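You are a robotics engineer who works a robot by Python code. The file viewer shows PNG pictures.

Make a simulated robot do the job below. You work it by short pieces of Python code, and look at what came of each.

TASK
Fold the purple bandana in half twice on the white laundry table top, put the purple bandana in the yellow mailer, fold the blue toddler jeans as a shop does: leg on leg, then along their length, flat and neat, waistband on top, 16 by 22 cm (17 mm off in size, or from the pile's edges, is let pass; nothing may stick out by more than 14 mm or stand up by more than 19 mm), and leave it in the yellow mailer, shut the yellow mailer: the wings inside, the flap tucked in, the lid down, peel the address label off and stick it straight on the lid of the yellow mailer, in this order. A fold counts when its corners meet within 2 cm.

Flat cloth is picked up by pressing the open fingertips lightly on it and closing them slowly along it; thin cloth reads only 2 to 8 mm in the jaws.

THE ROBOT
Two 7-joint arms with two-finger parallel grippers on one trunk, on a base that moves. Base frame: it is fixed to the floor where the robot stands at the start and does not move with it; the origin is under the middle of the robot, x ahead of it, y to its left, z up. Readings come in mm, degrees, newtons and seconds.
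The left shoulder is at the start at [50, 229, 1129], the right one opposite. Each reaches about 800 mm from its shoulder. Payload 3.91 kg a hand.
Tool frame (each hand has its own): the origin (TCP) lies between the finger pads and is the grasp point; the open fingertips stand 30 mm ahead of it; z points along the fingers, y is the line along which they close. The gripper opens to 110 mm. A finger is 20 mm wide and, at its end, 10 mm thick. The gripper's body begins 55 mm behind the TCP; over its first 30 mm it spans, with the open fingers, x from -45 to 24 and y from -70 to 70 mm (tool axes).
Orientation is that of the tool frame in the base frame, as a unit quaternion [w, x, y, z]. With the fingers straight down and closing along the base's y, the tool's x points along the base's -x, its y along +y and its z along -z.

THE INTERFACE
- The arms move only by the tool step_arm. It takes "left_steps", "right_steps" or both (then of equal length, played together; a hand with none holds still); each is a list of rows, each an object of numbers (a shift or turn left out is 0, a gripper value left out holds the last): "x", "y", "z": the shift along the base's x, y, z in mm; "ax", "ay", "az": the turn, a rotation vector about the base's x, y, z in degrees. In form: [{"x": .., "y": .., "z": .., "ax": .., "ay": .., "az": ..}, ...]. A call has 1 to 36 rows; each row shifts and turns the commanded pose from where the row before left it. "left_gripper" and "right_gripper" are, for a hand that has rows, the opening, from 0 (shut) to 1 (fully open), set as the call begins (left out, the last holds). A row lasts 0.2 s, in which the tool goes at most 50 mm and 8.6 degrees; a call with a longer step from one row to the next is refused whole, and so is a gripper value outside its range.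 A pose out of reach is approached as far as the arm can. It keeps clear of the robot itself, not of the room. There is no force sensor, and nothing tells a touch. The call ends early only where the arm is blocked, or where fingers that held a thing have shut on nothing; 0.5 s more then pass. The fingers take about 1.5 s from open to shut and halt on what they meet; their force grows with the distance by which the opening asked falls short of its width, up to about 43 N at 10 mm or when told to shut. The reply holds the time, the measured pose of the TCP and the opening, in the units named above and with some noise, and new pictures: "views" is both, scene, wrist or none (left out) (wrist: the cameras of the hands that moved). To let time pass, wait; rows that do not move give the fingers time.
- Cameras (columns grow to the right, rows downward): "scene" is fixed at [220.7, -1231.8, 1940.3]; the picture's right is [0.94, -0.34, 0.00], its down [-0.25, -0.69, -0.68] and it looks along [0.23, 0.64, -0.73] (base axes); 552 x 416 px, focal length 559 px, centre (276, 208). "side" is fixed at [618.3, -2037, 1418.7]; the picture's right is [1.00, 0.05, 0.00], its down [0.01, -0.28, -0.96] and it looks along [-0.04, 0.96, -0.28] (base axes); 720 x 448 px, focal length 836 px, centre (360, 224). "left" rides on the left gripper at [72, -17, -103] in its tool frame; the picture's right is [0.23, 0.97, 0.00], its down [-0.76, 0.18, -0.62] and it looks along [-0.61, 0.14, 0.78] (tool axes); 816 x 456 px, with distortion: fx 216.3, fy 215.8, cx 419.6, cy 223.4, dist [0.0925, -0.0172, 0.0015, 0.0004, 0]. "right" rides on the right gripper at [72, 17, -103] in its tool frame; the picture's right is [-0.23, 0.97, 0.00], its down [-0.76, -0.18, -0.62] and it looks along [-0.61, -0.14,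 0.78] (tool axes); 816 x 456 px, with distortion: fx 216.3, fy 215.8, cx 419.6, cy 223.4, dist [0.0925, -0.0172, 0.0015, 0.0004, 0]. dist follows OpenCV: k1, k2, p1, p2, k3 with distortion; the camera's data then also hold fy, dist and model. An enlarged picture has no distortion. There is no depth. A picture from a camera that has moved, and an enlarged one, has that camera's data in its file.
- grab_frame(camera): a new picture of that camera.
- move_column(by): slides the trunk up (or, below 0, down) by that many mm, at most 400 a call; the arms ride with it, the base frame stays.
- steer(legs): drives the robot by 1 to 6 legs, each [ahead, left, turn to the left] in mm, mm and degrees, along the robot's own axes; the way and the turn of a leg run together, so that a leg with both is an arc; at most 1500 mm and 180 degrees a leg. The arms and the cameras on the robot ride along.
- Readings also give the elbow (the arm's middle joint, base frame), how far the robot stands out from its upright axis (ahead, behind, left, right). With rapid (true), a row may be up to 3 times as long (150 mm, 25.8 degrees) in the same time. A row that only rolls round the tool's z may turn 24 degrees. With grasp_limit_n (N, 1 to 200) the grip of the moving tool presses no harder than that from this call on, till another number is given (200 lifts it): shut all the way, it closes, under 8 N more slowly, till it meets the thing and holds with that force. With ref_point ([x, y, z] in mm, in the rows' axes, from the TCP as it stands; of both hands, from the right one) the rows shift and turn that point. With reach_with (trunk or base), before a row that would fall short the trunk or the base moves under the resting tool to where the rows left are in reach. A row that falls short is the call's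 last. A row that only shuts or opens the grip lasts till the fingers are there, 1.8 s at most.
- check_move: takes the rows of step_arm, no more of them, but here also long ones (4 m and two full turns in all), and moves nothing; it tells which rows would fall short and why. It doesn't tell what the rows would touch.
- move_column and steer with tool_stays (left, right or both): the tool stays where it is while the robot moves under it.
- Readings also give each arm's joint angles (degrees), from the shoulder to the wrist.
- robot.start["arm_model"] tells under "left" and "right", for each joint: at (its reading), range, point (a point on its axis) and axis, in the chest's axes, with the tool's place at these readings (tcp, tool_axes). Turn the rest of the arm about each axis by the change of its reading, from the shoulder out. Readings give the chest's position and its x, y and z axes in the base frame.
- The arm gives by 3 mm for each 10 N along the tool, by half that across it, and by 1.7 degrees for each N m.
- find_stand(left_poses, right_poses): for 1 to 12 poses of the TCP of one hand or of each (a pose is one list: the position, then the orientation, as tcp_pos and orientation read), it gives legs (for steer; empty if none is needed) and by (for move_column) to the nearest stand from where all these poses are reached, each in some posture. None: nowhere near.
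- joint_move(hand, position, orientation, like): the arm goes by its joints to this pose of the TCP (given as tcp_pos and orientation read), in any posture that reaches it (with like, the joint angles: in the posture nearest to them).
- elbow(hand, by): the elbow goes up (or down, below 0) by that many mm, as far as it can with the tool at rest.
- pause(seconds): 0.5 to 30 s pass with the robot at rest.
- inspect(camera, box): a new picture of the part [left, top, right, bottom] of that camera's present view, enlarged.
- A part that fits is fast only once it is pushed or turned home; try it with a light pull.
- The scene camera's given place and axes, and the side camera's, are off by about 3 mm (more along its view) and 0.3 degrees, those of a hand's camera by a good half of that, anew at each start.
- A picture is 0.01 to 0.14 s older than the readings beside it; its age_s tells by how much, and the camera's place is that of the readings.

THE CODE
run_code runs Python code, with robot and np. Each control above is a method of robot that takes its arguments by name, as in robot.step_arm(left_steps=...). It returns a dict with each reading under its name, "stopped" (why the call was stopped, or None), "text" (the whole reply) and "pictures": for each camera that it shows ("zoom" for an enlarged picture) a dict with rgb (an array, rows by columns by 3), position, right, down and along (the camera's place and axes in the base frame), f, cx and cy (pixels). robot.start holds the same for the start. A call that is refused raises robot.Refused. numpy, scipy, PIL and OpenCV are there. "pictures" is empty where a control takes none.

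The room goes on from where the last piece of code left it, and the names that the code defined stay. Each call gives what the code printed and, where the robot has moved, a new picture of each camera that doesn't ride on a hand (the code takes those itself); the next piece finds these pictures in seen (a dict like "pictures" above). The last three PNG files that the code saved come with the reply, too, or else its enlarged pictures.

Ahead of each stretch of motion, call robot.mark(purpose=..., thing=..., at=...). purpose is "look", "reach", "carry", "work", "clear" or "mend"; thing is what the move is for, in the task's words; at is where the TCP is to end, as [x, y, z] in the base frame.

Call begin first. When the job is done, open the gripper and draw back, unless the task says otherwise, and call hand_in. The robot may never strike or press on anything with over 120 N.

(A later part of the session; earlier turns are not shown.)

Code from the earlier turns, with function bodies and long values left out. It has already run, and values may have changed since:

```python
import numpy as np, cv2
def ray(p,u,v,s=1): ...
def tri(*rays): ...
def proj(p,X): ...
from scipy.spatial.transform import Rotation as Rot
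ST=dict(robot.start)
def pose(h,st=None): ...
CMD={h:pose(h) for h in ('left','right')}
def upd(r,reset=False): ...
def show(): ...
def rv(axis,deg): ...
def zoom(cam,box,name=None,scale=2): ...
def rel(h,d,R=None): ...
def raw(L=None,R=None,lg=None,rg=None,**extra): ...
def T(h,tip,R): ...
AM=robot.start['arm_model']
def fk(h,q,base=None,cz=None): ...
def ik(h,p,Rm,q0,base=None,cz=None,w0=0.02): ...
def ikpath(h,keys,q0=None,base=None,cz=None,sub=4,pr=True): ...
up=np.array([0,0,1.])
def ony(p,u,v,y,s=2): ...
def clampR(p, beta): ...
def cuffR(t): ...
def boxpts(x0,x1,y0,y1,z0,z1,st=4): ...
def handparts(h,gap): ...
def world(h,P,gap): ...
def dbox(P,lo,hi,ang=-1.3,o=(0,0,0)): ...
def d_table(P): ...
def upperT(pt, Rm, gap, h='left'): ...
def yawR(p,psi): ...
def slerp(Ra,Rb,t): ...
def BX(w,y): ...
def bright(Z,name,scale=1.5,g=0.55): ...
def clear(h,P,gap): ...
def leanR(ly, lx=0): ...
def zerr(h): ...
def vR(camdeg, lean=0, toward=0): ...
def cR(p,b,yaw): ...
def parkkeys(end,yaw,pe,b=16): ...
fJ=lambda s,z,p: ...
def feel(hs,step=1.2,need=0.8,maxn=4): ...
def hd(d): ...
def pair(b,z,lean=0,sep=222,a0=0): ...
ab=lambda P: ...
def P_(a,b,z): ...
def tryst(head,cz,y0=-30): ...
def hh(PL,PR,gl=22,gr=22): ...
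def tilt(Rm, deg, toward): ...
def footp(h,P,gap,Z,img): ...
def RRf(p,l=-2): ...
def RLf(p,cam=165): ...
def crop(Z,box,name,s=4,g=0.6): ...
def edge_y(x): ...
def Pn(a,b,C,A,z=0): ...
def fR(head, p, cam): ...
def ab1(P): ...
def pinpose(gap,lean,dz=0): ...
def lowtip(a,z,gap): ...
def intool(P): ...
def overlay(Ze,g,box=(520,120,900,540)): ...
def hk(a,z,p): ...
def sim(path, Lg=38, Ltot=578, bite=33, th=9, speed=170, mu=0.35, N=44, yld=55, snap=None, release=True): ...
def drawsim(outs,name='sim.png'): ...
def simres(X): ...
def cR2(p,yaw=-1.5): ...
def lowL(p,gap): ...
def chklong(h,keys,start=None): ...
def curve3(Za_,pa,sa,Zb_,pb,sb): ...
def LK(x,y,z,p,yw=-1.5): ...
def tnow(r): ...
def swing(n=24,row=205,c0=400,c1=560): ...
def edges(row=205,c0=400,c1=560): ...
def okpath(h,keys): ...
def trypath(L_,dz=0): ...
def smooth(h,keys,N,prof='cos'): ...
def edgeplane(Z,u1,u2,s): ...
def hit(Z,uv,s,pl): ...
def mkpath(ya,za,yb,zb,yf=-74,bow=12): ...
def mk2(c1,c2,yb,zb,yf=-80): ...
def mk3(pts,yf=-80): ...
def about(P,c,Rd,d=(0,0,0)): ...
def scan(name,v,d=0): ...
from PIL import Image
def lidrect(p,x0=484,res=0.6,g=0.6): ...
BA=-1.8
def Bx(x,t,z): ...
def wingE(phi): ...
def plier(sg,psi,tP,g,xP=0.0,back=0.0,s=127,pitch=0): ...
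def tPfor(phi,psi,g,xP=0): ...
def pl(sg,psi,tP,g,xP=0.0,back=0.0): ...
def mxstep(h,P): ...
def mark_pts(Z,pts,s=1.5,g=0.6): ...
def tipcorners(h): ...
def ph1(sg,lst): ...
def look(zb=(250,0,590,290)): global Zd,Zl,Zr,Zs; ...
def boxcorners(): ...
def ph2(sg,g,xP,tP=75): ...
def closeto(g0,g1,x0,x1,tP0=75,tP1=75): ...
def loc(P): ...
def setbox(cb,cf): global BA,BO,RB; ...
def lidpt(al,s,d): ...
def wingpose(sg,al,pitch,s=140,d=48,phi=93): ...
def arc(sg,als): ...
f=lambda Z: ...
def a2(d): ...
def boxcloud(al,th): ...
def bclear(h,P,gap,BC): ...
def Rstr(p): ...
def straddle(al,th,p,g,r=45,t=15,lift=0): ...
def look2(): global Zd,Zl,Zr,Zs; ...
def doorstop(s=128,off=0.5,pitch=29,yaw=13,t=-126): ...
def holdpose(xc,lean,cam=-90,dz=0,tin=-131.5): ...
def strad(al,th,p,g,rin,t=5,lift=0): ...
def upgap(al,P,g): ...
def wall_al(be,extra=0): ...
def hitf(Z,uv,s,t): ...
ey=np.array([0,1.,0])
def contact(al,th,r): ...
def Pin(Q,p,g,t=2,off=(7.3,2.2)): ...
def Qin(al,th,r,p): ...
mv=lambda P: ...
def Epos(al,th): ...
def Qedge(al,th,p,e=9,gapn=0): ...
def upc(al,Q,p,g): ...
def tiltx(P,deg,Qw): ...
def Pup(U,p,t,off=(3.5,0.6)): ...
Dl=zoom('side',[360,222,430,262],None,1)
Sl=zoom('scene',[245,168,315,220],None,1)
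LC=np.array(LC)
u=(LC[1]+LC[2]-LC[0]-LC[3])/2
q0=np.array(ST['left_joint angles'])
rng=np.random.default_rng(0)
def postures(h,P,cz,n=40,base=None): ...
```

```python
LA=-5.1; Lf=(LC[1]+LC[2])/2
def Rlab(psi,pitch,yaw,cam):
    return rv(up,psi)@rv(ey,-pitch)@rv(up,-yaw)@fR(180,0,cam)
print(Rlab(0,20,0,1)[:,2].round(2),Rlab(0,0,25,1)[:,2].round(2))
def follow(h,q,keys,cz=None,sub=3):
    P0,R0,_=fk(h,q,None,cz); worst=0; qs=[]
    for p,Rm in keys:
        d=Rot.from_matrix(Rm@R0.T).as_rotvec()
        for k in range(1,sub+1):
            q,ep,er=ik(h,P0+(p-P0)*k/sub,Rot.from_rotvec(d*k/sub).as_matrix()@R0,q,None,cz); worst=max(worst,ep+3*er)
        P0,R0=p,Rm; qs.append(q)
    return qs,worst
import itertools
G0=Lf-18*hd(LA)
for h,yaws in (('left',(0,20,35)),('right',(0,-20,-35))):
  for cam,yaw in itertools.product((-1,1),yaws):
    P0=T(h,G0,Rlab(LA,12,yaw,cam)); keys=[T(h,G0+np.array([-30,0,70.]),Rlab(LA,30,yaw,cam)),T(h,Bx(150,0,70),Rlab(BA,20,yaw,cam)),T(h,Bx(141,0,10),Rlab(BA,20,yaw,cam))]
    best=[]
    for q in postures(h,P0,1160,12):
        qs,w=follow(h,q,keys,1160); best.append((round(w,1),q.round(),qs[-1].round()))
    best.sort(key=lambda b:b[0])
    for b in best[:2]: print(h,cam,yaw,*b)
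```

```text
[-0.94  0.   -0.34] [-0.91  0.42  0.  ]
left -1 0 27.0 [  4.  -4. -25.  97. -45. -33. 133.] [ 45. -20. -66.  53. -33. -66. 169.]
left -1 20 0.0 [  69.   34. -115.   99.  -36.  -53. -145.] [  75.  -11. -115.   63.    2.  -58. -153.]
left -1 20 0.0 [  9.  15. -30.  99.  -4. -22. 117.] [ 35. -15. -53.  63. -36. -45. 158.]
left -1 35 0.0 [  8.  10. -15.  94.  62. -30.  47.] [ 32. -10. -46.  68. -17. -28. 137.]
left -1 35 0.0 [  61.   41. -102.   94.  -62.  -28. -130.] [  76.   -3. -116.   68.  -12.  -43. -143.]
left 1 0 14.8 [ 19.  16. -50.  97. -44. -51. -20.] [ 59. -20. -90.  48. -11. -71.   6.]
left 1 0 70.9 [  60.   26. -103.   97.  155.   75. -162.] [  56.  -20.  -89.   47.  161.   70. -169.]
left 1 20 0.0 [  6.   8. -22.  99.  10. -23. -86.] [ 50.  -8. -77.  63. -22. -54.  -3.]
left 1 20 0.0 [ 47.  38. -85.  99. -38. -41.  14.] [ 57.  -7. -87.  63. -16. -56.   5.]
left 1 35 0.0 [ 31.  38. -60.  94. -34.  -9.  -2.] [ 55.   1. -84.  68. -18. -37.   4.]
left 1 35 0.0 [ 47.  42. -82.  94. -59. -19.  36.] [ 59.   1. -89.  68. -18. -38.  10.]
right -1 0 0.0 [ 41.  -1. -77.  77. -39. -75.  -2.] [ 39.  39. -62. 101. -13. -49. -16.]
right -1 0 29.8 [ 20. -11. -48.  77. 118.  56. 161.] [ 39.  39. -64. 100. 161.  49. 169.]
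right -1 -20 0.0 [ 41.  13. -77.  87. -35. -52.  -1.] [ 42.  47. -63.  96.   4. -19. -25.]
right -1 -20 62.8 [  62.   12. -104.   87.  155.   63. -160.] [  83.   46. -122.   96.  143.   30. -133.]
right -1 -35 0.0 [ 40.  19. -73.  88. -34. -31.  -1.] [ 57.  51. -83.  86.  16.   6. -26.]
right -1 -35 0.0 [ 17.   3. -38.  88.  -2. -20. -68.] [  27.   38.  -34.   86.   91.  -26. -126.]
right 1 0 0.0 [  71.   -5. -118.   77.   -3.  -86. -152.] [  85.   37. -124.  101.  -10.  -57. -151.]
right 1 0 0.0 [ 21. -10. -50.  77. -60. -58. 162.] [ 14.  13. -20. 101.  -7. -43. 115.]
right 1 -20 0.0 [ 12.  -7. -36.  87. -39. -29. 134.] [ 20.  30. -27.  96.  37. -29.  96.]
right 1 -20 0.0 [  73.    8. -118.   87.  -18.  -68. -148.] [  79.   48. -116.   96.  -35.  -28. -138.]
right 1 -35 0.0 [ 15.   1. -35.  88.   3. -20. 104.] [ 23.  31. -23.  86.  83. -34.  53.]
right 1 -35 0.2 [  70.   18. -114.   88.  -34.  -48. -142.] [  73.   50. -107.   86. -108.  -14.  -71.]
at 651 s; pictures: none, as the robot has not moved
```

```python
for yaw in (10,15):
    P0=T('left',G0,Rlab(LA,10,yaw,1)); q,ep,er=ik('left',P0[0],P0[1],np.array([45,35,-83,99,-38,-45,10.]))
    keys=[T('left',G0+np.array([-30,0,70.]),Rlab(LA,30,yaw,1)),T('left',Bx(100,0,80),Rlab(BA,10,yaw,1)),T('left',Bx(141,0,10),Rlab(BA,20,yaw,1))]
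    qs,w=follow('left',q,keys); print(yaw,q.round(),[x.round() for x in qs],round(w,1))
YW=18
Ppre=T('left',G0+np.array([62,-14,22.]),Rlab(LA,12,YW,1)); qpre,ep,er=ik('left',Ppre[0],Ppre[1],np.array([45,35,-83,99,-38,-45,10.])); print(qpre.round(),ep,er,fk('left',qpre)[2][3].round())
Lup=T('left',Bx(175,-160,60),CMD['left'][1]); qs,w=follow('left',np.array(ST['left_joint angles']),[Lup]); qa=qs[-1]; print(qa.round(),w)
for s in np.linspace(0,1,9):
    P,Rt,pts=fk('left',qa+(qpre-qa)*s); W=world('left',(P,Rt),30); print(round(s,2),(P+30*Rt[:,2]).round(),Rt[:,2].round(2),'low',min(v[:,2].min() for v in W.values()).round())
```

```text
10 [ 42.  32. -81.  99. -38. -54.   8.] [array([ 60.,  33., -76., 104.,  11., -60., -17.]), array([ 62., -15., -85.,  52., -22., -63.,   5.]), array([ 57., -15., -86.,  55., -16., -65.,   4.])] 0.0
15 [ 43.  35. -81.  99. -40. -47.  11.] [array([ 63.,  37., -81., 104.,  14., -52., -14.]), array([ 62., -11., -85.,  57., -22., -58.,   5.]), array([ 56., -11., -86.,  59., -16., -60.,   4.])] 0.0
[ 41.  44. -83. 115. -37. -51.   7.] 0.002990962767512177 0.000779392579609865 [ 992. -613.  981.]
[ 92.  10. -99.  62. -77.  72. -35.] 0.006954115734028701
0.0 [ 654. -165.  918.] [-0.01  0.22 -0.97] low 916.0
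0.12 [ 676. -119.  894.] [ 0.01  0.5  -0.87] low 887.0
0.25 [695. -85. 889.] [-0.01  0.72 -0.7 ] low 877.0
0.38 [704. -68. 897.] [-0.1   0.86 -0.5 ] low 879.0
0.5 [705. -70. 908.] [-0.24  0.92 -0.31] low 882.0
0.62 [699. -92. 914.] [-0.42  0.89 -0.17] low 871.0
0.75 [ 692. -131.  911.] [-0.62  0.78 -0.1 ] low 860.0
0.88 [ 692. -185.  897.] [-0.79  0.61 -0.12] low 850.0
1.0 [ 704. -248.  874.] [-0.9   0.39 -0.2 ] low 835.0
at 651 s; pictures: none, as the robot has not moved
```

```python
k6=rel('right',(0,0,-2.2))
robot.mark(purpose='work',thing='lid of the yellow mailer',at=[float(v) for v in k6[0]])
raw(R=smooth('right',[k6],2)+[k6])
Rup=rel('right',(-8,22,48)); lu=(pose('left')[0]+np.array([0,-1,4.]),CMD['left'][1]); Lup=T('left',Bx(175,-165,85),CMD['left'][1])
robot.mark(purpose='clear',thing='yellow mailer',at=[float(v) for v in Lup[0]])
PL=smooth('left',[lu,(lu[0]+np.array([5,-6,22]),lu[1]),Lup],13); PR=smooth('right',[rel('right',(0,1,12)),Rup],13)
print(min(hh(a,b,100,110) for a,b in zip(PL,PR)))
raw(L=PL,R=PR)
look2()
D2=zoom('side',[335,190,445,245],None,1); bright(D2,'b.png',2,0.7)
```

```text
left [ 608.1 -157.8  885. ] err [-1.5  0.6 15.1] [ 0.8 -0.1  0.6] gap 100.0 elb [856.9, -360.9, 1130.0] q [85.9, -5.1, -109.6, 29.7, -63.6, 68.6, -53.5]
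right [700.6  -6.4 879.2] err [ 1.  -0.5  0.5] [0.1 0.3 0.2] gap 110.2 elb [947.1, 213.0, 1050.0] q [64.0, 35.6, -70.7, 92.1, -119.7, 85.6, 136.2]
t 651.7 base [1217.4, -193.2, 177.6] chest [1222.1, -193.3, 1159.3] out [680.0, 300.0, 300.0, 460.0] stopped None
(65, 'cam', 'rail')
left [ 654.4 -176.5  972.8] err [0.2 0.5 0.8] [-0.2 -0.1  0.1] gap 100.3 elb [854.9, -436.9, 1212.1] q [101.1, 9.0, -111.2, 62.2, -63.0, 68.3, -37.5]
right [692.6  14.3 925.9] err [ 1.  -1.8 -0.8] [-0.  -0.1  0.3] gap 110.2 elb [946.1, 224.1, 1071.0] q [68.1, 37.9, -67.7, 92.6, -115.2, 90.2, 133.2]
t 655.0 base [1217.4, -193.2, 177.6] chest [1219.8, -192.9, 1159.8] out [630.0, 300.0, 330.0, 480.0] stopped None
at 655 s; pictures: scene, side, c.png, a.png, b.png
```

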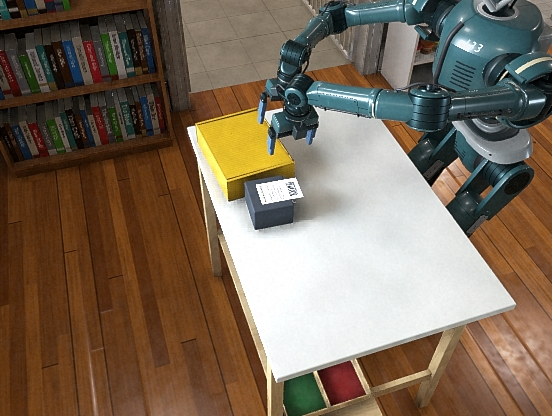

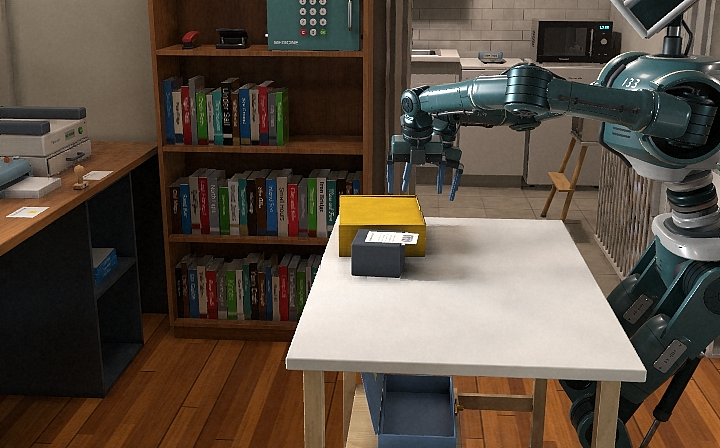

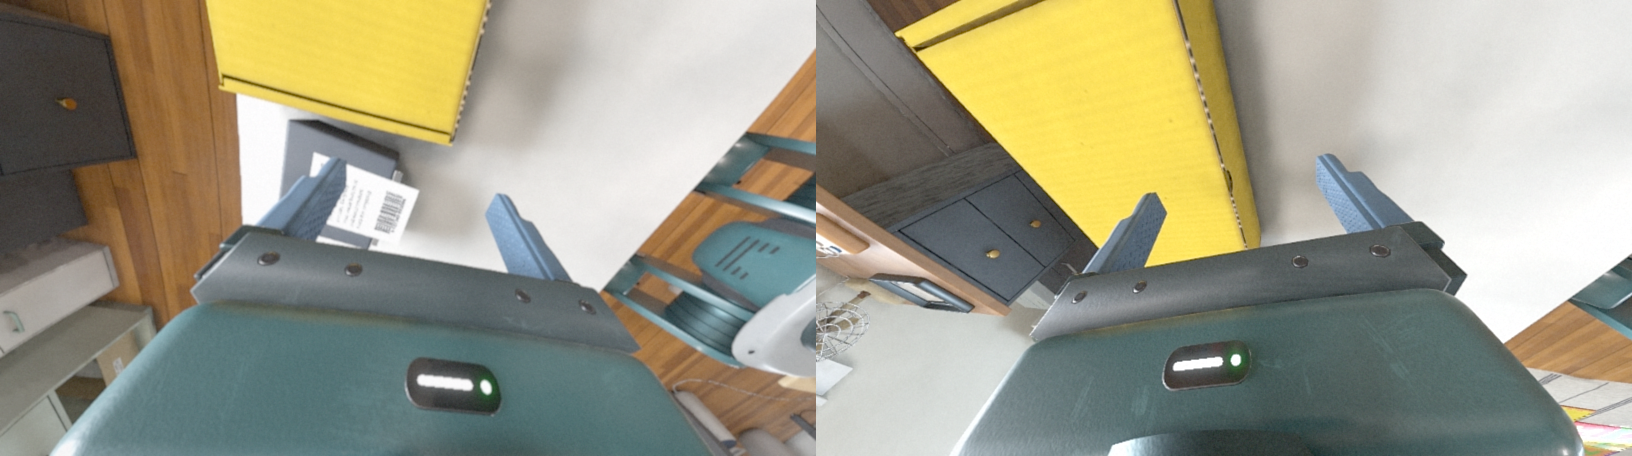

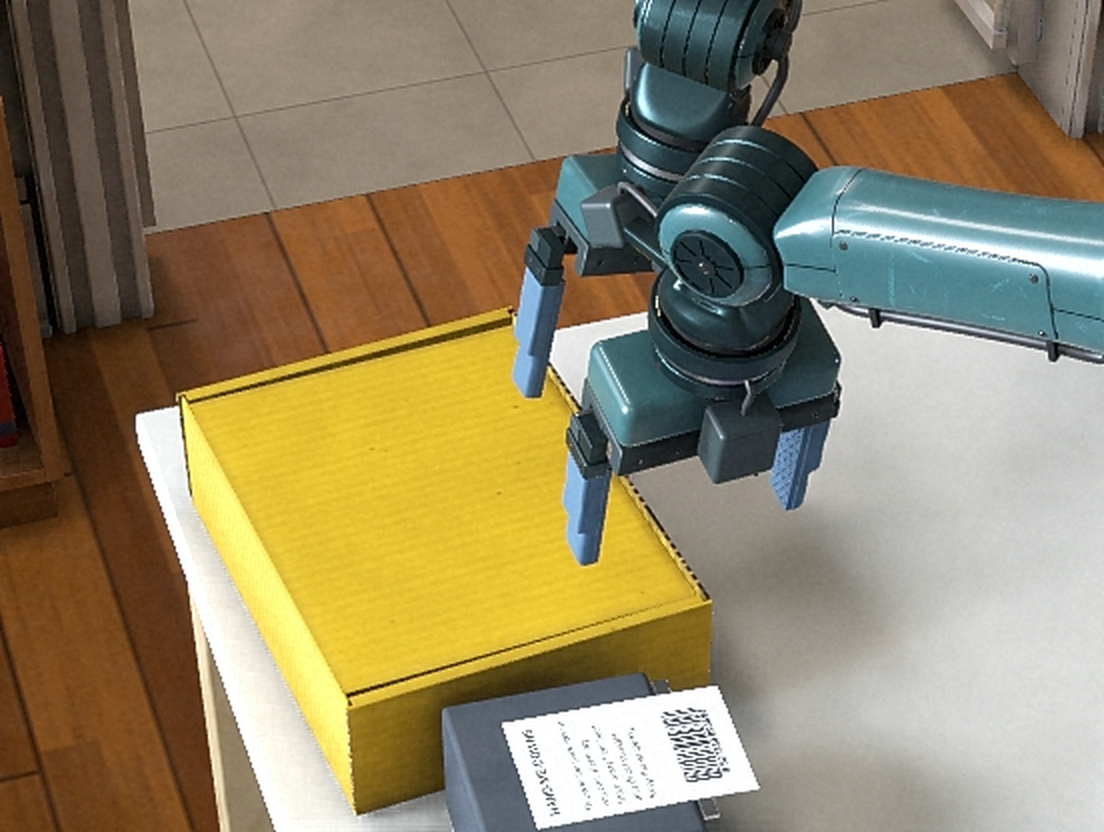

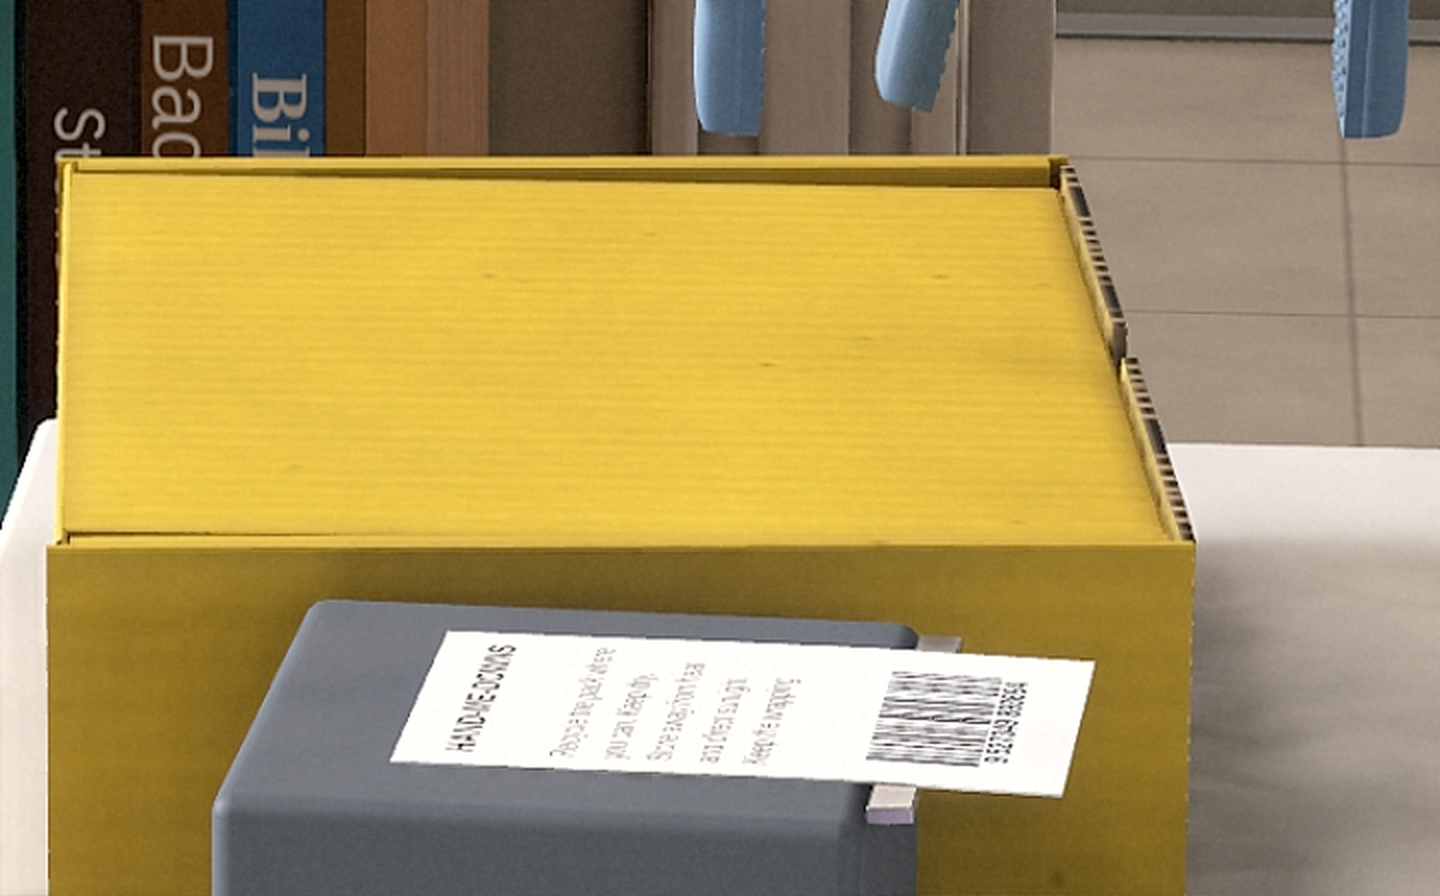

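```python
Rw=T('right',Bx(90,85,45),Rstr(66))
PR=smooth('right',[Rw],10)
print(okpath('right',[Rw])[:80],mxstep('right',PR))
robot.mark(purpose='clear',thing='yellow mailer',at=[float(v) for v in Rw[0]])
raw(R=PR,rg=0)
robot.mark(purpose='reach',thing='address label',at=[float(v) for v in Ppre[0]])
qt=Rot.from_matrix(Ppre[1]).as_quat(); quat=[float(qt[3]),float(qt[0]),float(qt[1]),float(qt[2])]
qa=np.array(ST['left_joint angles'])
for s in np.linspace(0,1,9):
    P,Rt,pts=fk('left',qa+(qpre-qa)*s); W=world('left',(P,Rt),100); print(round(s,2),(P+30*Rt[:,2]).round(),'low',min(v[:,2].min() for v in W.values()).round(),hh((P,Rt),Rw,100,0))
```

```text
every row is in reach (np.float64(27.3), np.float64(2.3))
left [ 654.5 -176.4  972.6] err [0.3 0.6 0.6] [-0.2 -0.1  0.1] gap 100.3 elb [854.9, -436.9, 1212.1] q [101.0, 9.0, -111.2, 62.2, -63.0, 68.3, -37.5]
right [564.4  73.8 938.3] err [ 0.3 -1.3 -0.2] [0.1 0.2 0.2] gap 75.5 elb [919.1, 191.1, 1085.1] q [72.7, 30.6, -65.7, 63.0, -119.5, 74.1, 112.8]
t 657.5 base [1217.4, -193.2, 177.6] chest [1219.8, -192.8, 1159.8] out [720.0, 300.0, 330.0, 440.0] stopped None
0.0 [ 652. -169.  943.] low 941.0 (138, 'cam', 'wrist')
0.12 [ 675. -123.  908.] low 898.0 (135, 'cam', 'wrist')
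0.25 [695. -87. 895.] low 873.0 (146, 'cam', 'wrist')
0.38 [706. -68. 896.] low 862.0 (145, 'f+', 'rail')
0.5 [707. -69. 902.] low 857.0 (136, 'f+', 'rail')
0.62 [701. -90. 907.] low 853.0 (139, 'f+', 'wrist')
0.75 [ 694. -129.  904.] low 844.0 (169, 'f+', 'wrist')
0.88 [ 694. -183.  892.] low 831.0 (218, 'f+', 'back')
1.0 [ 704. -248.  874.] low 816.0 (287, 'f+', 'back')
at 658 s; pictures: scene, side
```

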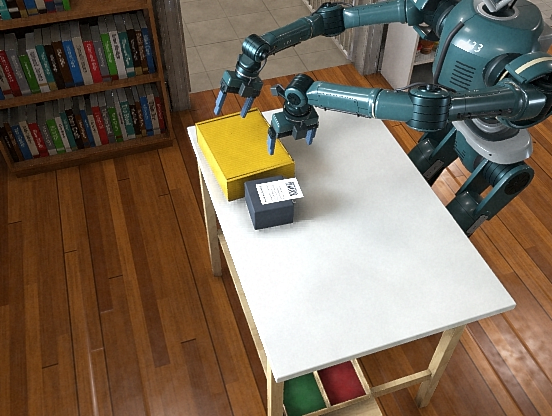

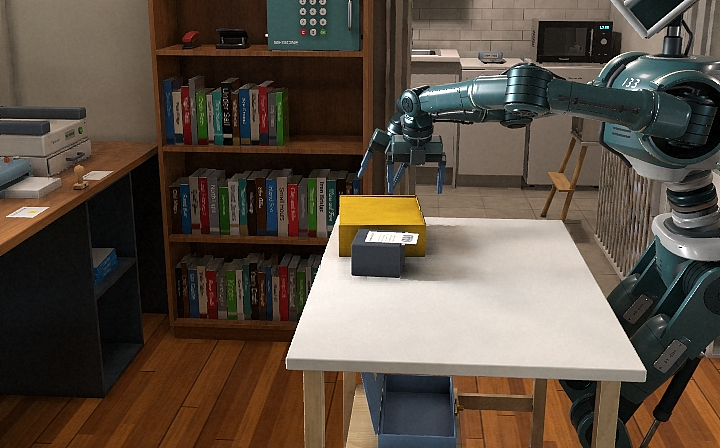

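```python
k=rel('left',(28,0,6))
raw(L=smooth('left',[k],5),lg=30)
Ppre=T('left',G0+np.array([66,-18,24.]),Rlab(LA,12,YW,1)); qpre,ep,er=ik('left',Ppre[0],Ppre[1],qpre)
qa=np.array(ST['left_joint angles'])
for s in np.linspace(0,1,9):
    P,Rt,pts=fk('left',qa+(qpre-qa)*s); W=world('left',(P,Rt),30); print(round(s,2),(P+30*Rt[:,2]).round(),'low',min(v[:,2].min() for v in W.values()).round())
qt=Rot.from_matrix(Ppre[1]).as_quat(); quat=[float(qt[3]),float(qt[0]),float(qt[1]),float(qt[2])]
r=robot.joint_move(hand='left',position=[float(v) for v in Ppre[0]],orientation=quat,like=[float(v) for v in qpre])
CMD['left']=Ppre; upd(r); show(); print(r['text'][:400])
look2()
```

```text
left [ 681.6 -176.7  978.3] err [-0.6  0.3  0.3] [-0.2  0.1  0.2] gap 29.9 elb [859.1, -456.0, 1225.0] q [103.7, 12.4, -111.6, 72.1, -64.4, 65.9, -31.6]
right [565.1  73.5 938.4] err [ 1.  -1.6 -0.1] [0.1 0.  0.2] gap 24.5 elb [920.0, 191.0, 1085.1] q [72.6, 30.7, -65.6, 63.2, -119.5, 74.2, 112.9]
t 661.0 base [1217.4, -193.2, 177.6] chest [1219.8, -192.9, 1159.8] out [700.0, 300.0, 350.0, 440.0] stopped None
0.0 [ 679. -170.  950.] low 948.0
0.12 [ 705. -121.  920.] low 913.0
0.25 [724. -85. 912.] low 899.0
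0.38 [733. -66. 916.] low 897.0
0.5 [729. -67. 923.] low 896.0
0.62 [718. -89. 926.] low 882.0
0.75 [ 706. -129.  919.] low 869.0
0.88 [ 700. -185.  901.] low 855.0
1.0 [ 708. -252.  876.] low 837.0
left [ 734.9 -263.9  881.6] err [-0.3 -0.4 -0.1] [-0.2 -0.   0.2] gap 29.9 elb [1009.0, -615.1, 972.0] q [36.3, 44.1, -77.4, 115.5, -36.3, -48.6, 3.4]
right [565.   73.8 938. ] err [ 0.9 -1.3 -0.5] [0.1 0.  0.2] gap 0.0 elb [920.0, 191.0, 1085.1] q [72.6, 30.7, -65.6, 63.2, -119.5, 74.2, 112.9]
t 664.2 base [1217.4, -193.2, 177.6] chest [1219.7, -192.8, 1159.8] out [700.0, 300.0, 500.0, 440.0] stopped None
time: 664.2
left_tcp_pos: [734.9, -263.9, 881.6]
left_orientation: [-0.331, -0.446, 0.633, 0.539]
left_finger_gap: 29.9
left_joint angles: [36.3, 44.1, -77.4, 115.5, -36.3, -48.6, 3.4]
left_elbow: [1009.0, -615.1, 972.0]
right_tcp_pos: [565.0, 73.8, 938.0]
right_orientation: [-0.143, 0.669, 0.713, -0.151]
right_finger_gap: 0.0
right_joint angles: [72.6, 30.7, -65.6, 63.2, -119.5, 74.2, 112.9]
righ
at 664 s; pictures: scene, side, c.png, a.png, b.png
```

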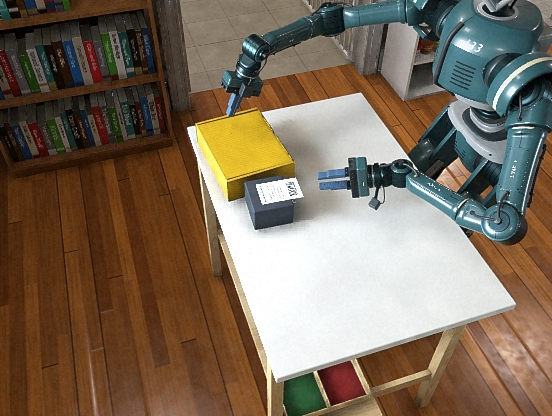

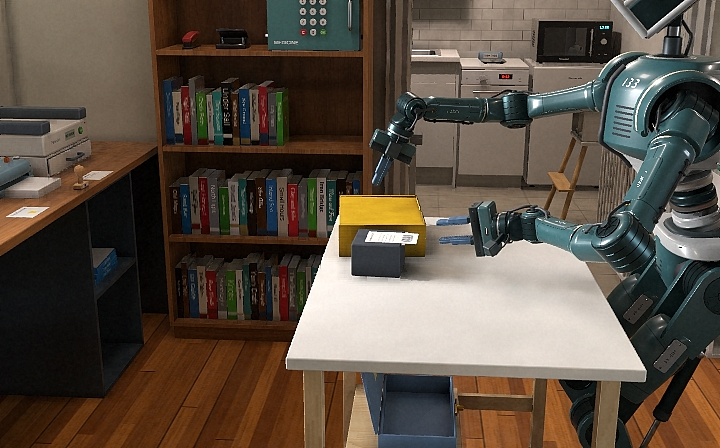

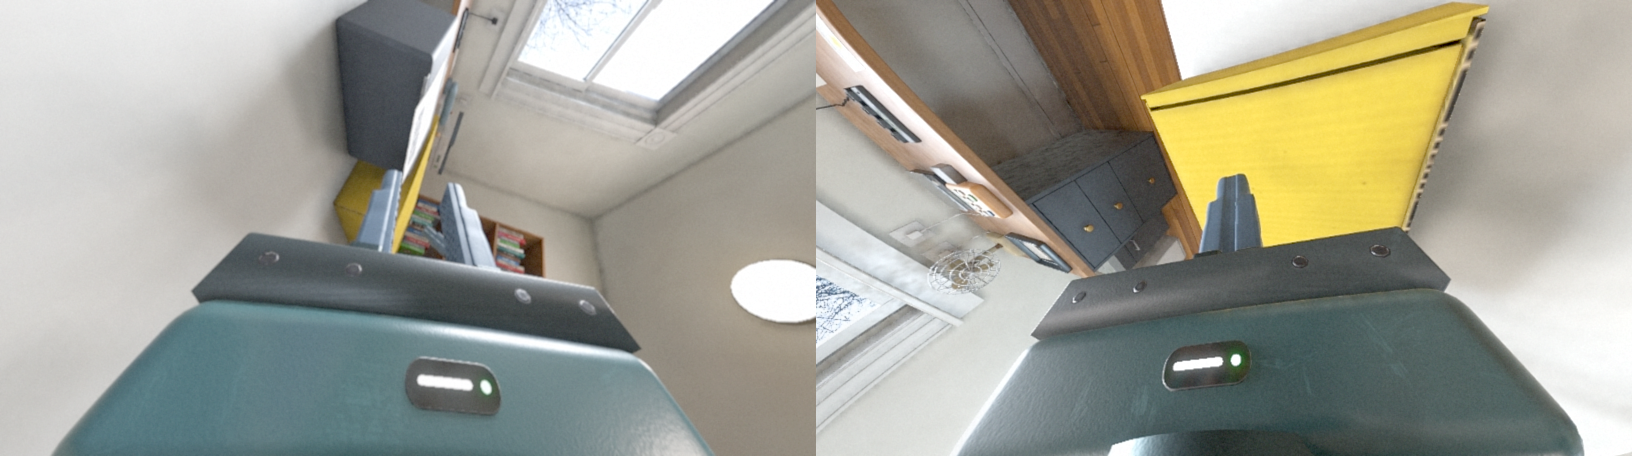

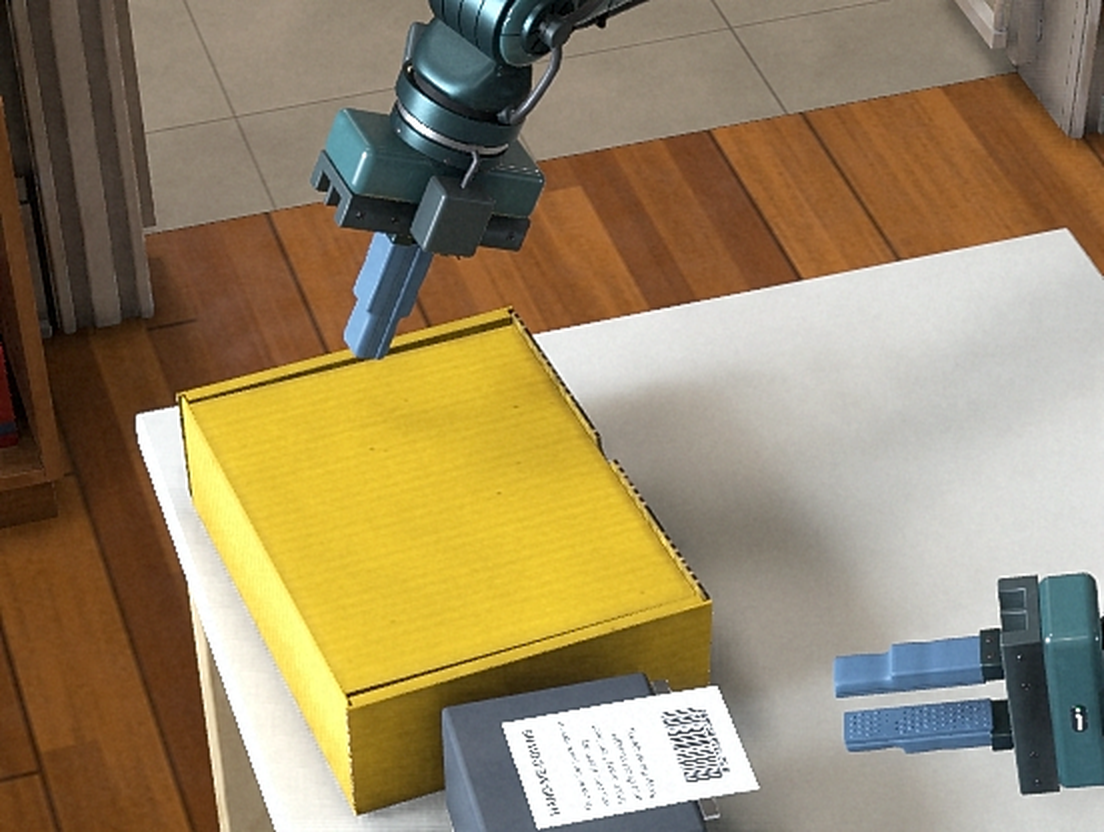

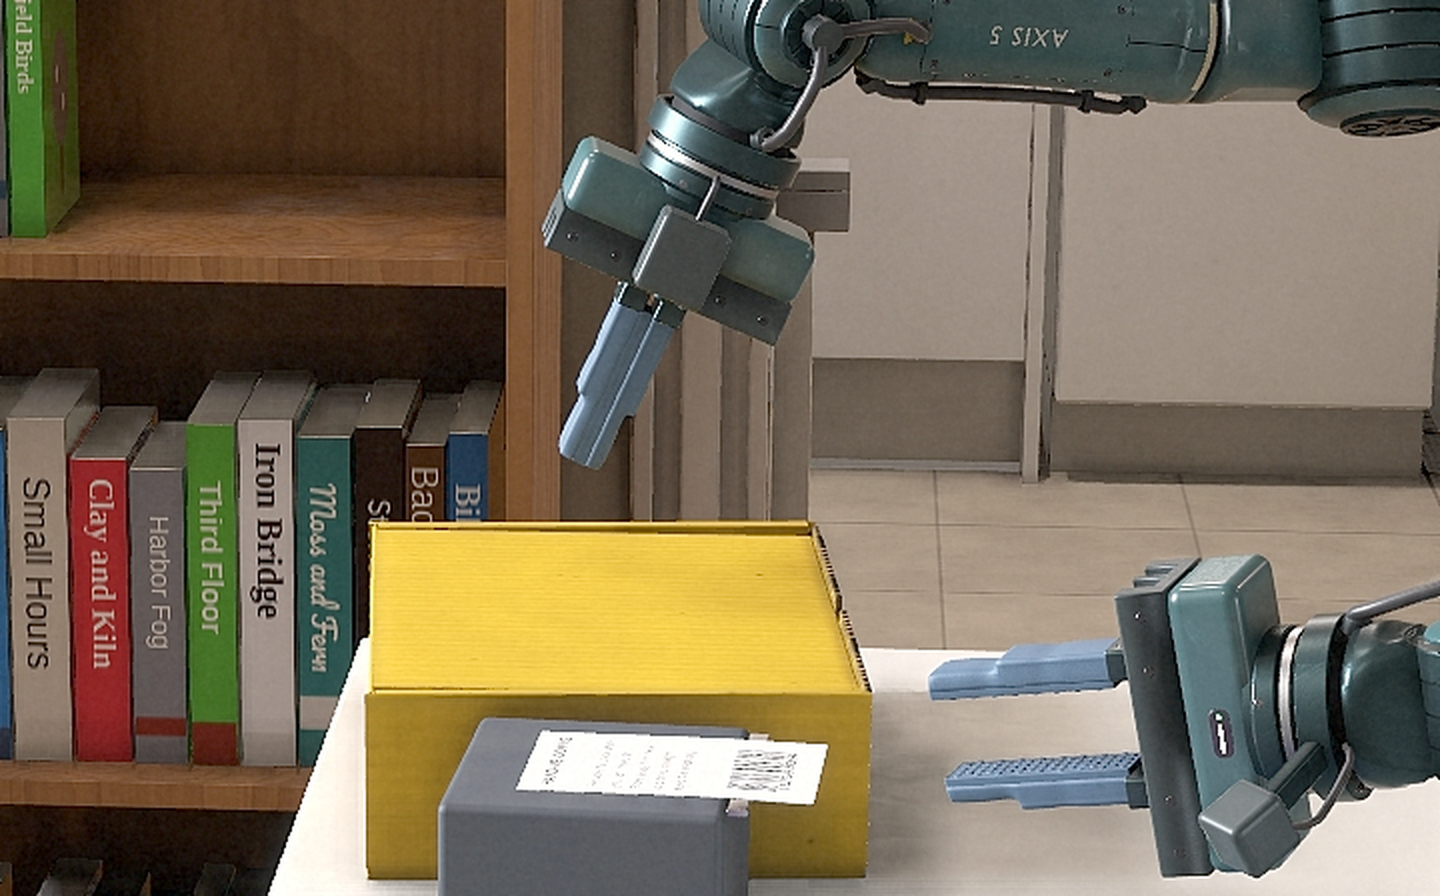

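```python
cs=tipcorners('left')
S=zoom('scene',[285,160,345,205],None,1); D=zoom('side',[405,210,475,255],None,1)
Image.fromarray(mark_pts(S,cs,2,0.9)).save('a.png'); Image.fromarray(mark_pts(D,cs,2,0.9)).save('b.png')
print(np.c_[cs.round(1),(2*proj(S,cs)).round(),(2*proj(D,cs)).round()])
```

```text
[[ 711.3 -244.9  862.3  631.   405.   761.   522. ]
 [ 713.4 -245.1  852.5  640.   449.   778.   606. ]
 [ 703.7 -263.3  861.1  631.   506.   699.   581. ]
 [ 705.8 -263.5  851.3  641.   550.   716.   665. ]
 [ 705.1 -244.3  891.6  603.   270.   713.   270. ]
 [ 703.  -244.   901.3  593.   224.   696.   185. ]
 [ 697.5 -262.7  890.3  603.   371.   650.   327. ]
 [ 695.4 -262.5  900.1  593.   325.   633.   241. ]]
at 664 s; pictures: a.png, b.png
```

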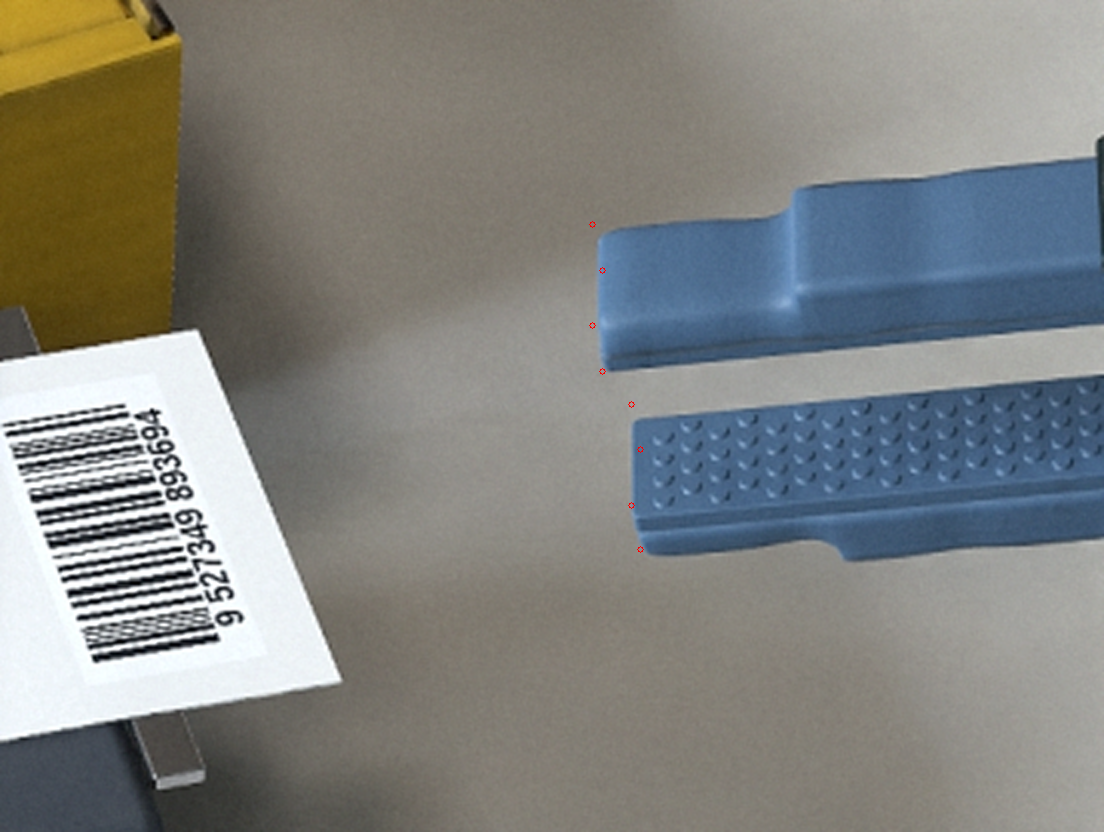

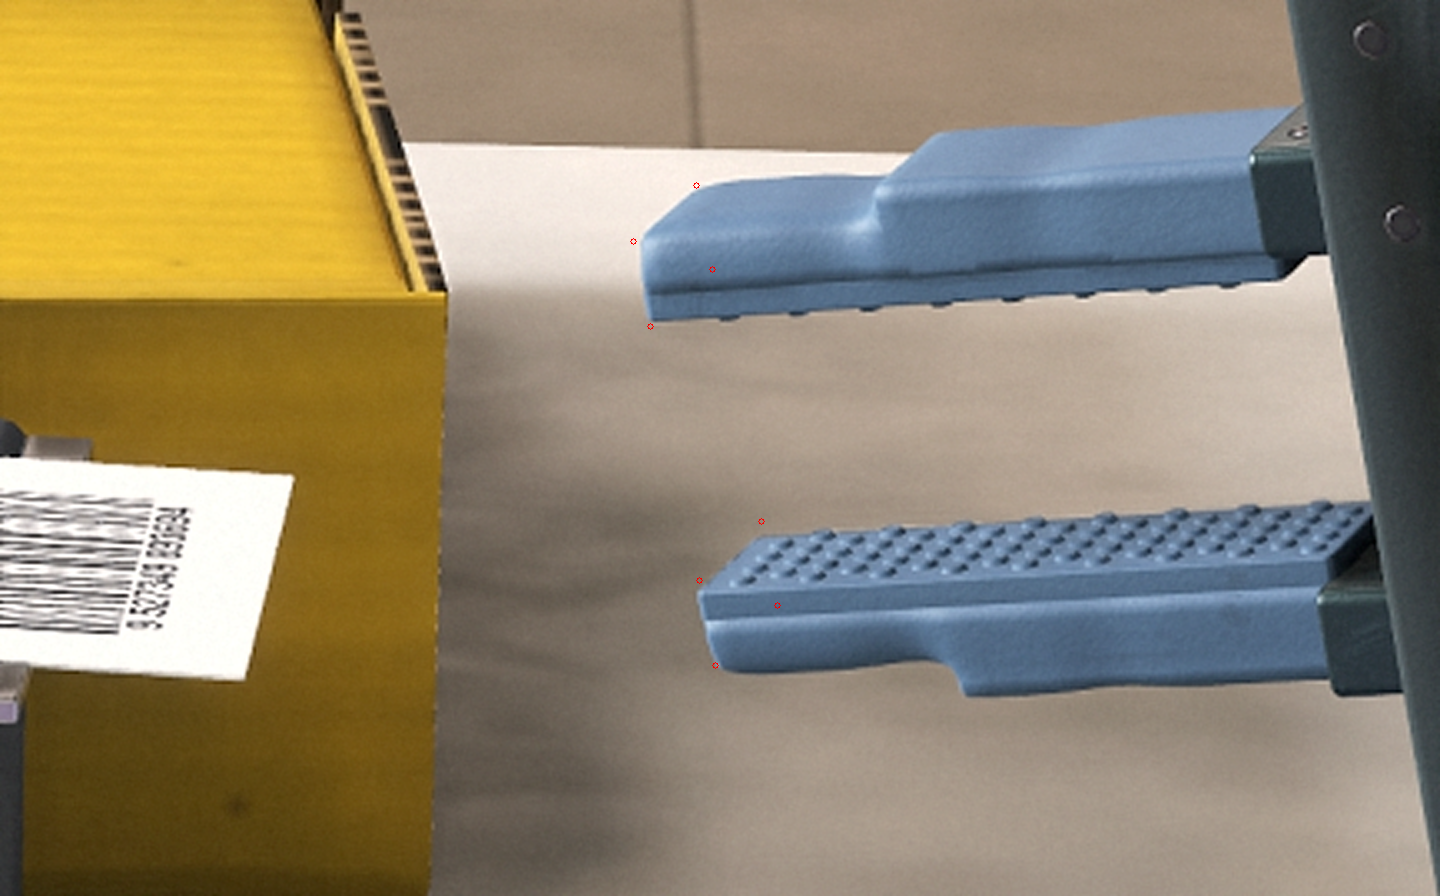

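```python
G0=Lf-18*hd(LA)+np.array([0,0,0.6]); Rp=Rlab(LA,8,YW,1)
Pg=T('left',G0,Rp); Pm=T('left',G0-30*Rp[:,2]+np.array([0,0,0.5]),Rp)
print(okpath('left',[Pm,Pg])[:80])
robot.mark(purpose='reach',thing='address label',at=[float(v) for v in Pg[0]])
raw(L=smooth('left',[Pm,Pg],10))
D=zoom('side',[385,212,455,257],None,1); bright(D,'b.png',2,0.9)
S=zoom('scene',[265,165,325,210],None,1); bright(S,'a.png',1.5,0.9)
```

```text
every row is in reach
left [ 669.6 -245.7  856.5] err [ 0.  -0.2  0.2] [ 0.2 -0.4  0.2] gap 29.9 elb [985.0, -574.9, 954.7] q [38.6, 35.0, -75.8, 97.3, -44.4, -40.2, 11.1]
right [565.   73.7 938.1] err [ 0.9 -1.4 -0.4] [0.1 0.  0.2] gap 0.0 elb [920.0, 191.0, 1085.1] q [72.7, 30.7, -65.6, 63.2, -119.5, 74.2, 112.9]
t 666.4 base [1217.4, -193.2, 177.6] chest [1219.9, -193.1, 1159.0] out [700.0, 300.0, 460.0, 440.0] stopped None
at 666 s; pictures: scene, side, b.png, a.png
```

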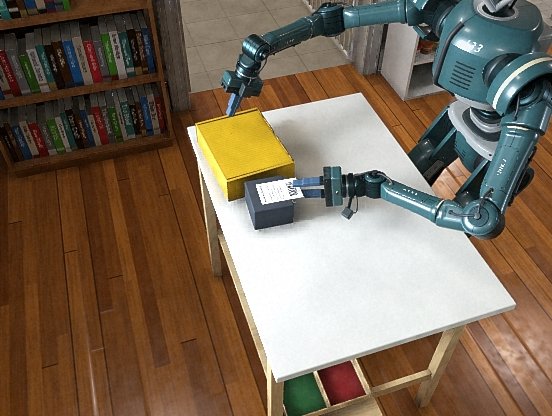

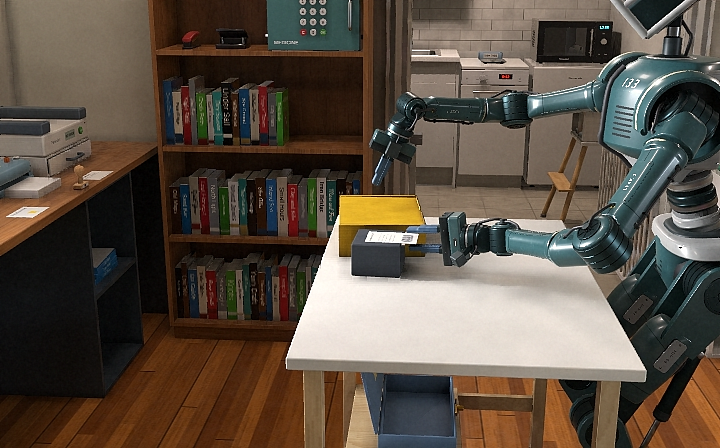

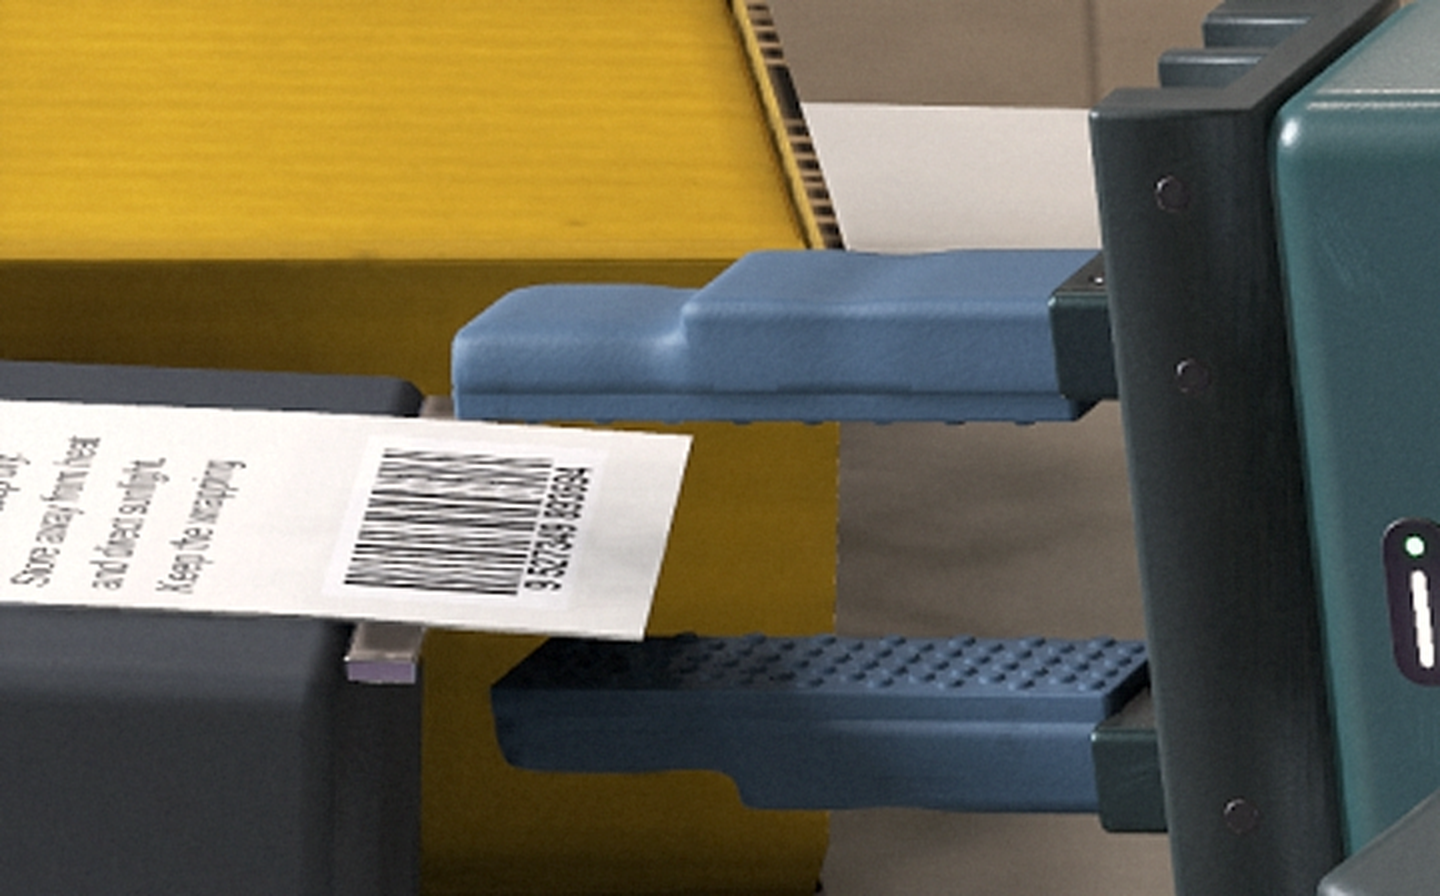

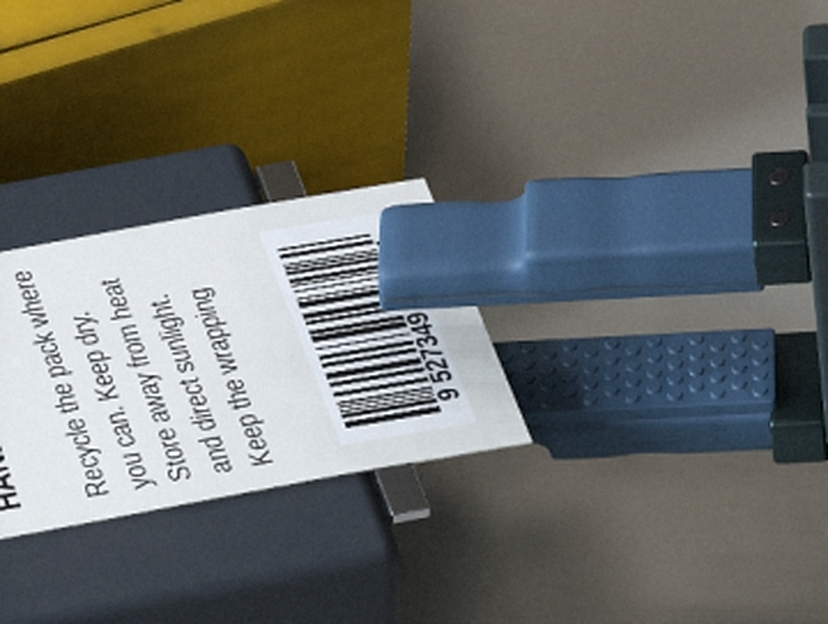

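```python
robot.mark(purpose='work',thing='address label',at=[float(v) for v in Pg[0]])
raw(L=[CMD['left']],lg=0)
ul=hd(LA)
def peel(h,dx,p): return T('left',G0-dx*ul+h*up,Rlab(LA,p,YW,1))
ks=[peel(10,2.5,20),peel(20,7,29),peel(32,14,35)]
print(okpath('left',ks+[peel(85,45,45)])[:100])
robot.mark(purpose='work',thing='address label',at=[float(v) for v in ks[-1][0]])
raw(L=smooth('left',ks,10,'trap'))
D=zoom('side',[355,200,445,260],None,1); bright(D,'b.png',2,0.9)
S=zoom('scene',[240,150,320,225],None,1); bright(S,'a.png',1.5,0.9)
```

```text
left [ 669.3 -245.4  858.6] err [-0.3  0.1  2.3] [0.2 0.5 0.2] gap 0.0 elb [985.1, -574.1, 954.1] q [38.4, 34.9, -75.5, 97.2, -45.6, -40.2, 11.6]
right [565.2  73.7 938.2] err [ 1.1 -1.4 -0.3] [0.1 0.  0.2] gap 0.0 elb [920.0, 191.0, 1085.1] q [72.7, 30.7, -65.6, 63.2, -119.5, 74.2, 112.9]
t 667.4 base [1217.4, -193.2, 177.6] chest [1220.1, -193.1, 1159.1] out [700.0, 300.0, 460.0, 440.0] stopped None
every row is in reach
left [ 651.  -243.4  900.3] err [ 0.2  0.4 -0.4] [0.3 0.1 0.1] gap 0.0 elb [923.0, -584.0, 1044.1] q [63.1, 37.6, -84.7, 102.8, 17.2, -46.5, -13.3]
right [565.   73.7 938.1] err [ 0.9 -1.4 -0.4] [0.1 0.  0.2] gap 0.0 elb [920.0, 191.0, 1085.1] q [72.7, 30.7, -65.6, 63.2, -119.5, 74.2, 112.9]
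t 669.7 base [1217.4, -193.2, 177.6] chest [1219.8, -193.0, 1159.1] out [700.0, 300.0, 460.0, 440.0] stopped None
at 670 s; pictures: scene, side, b.png, a.png
```

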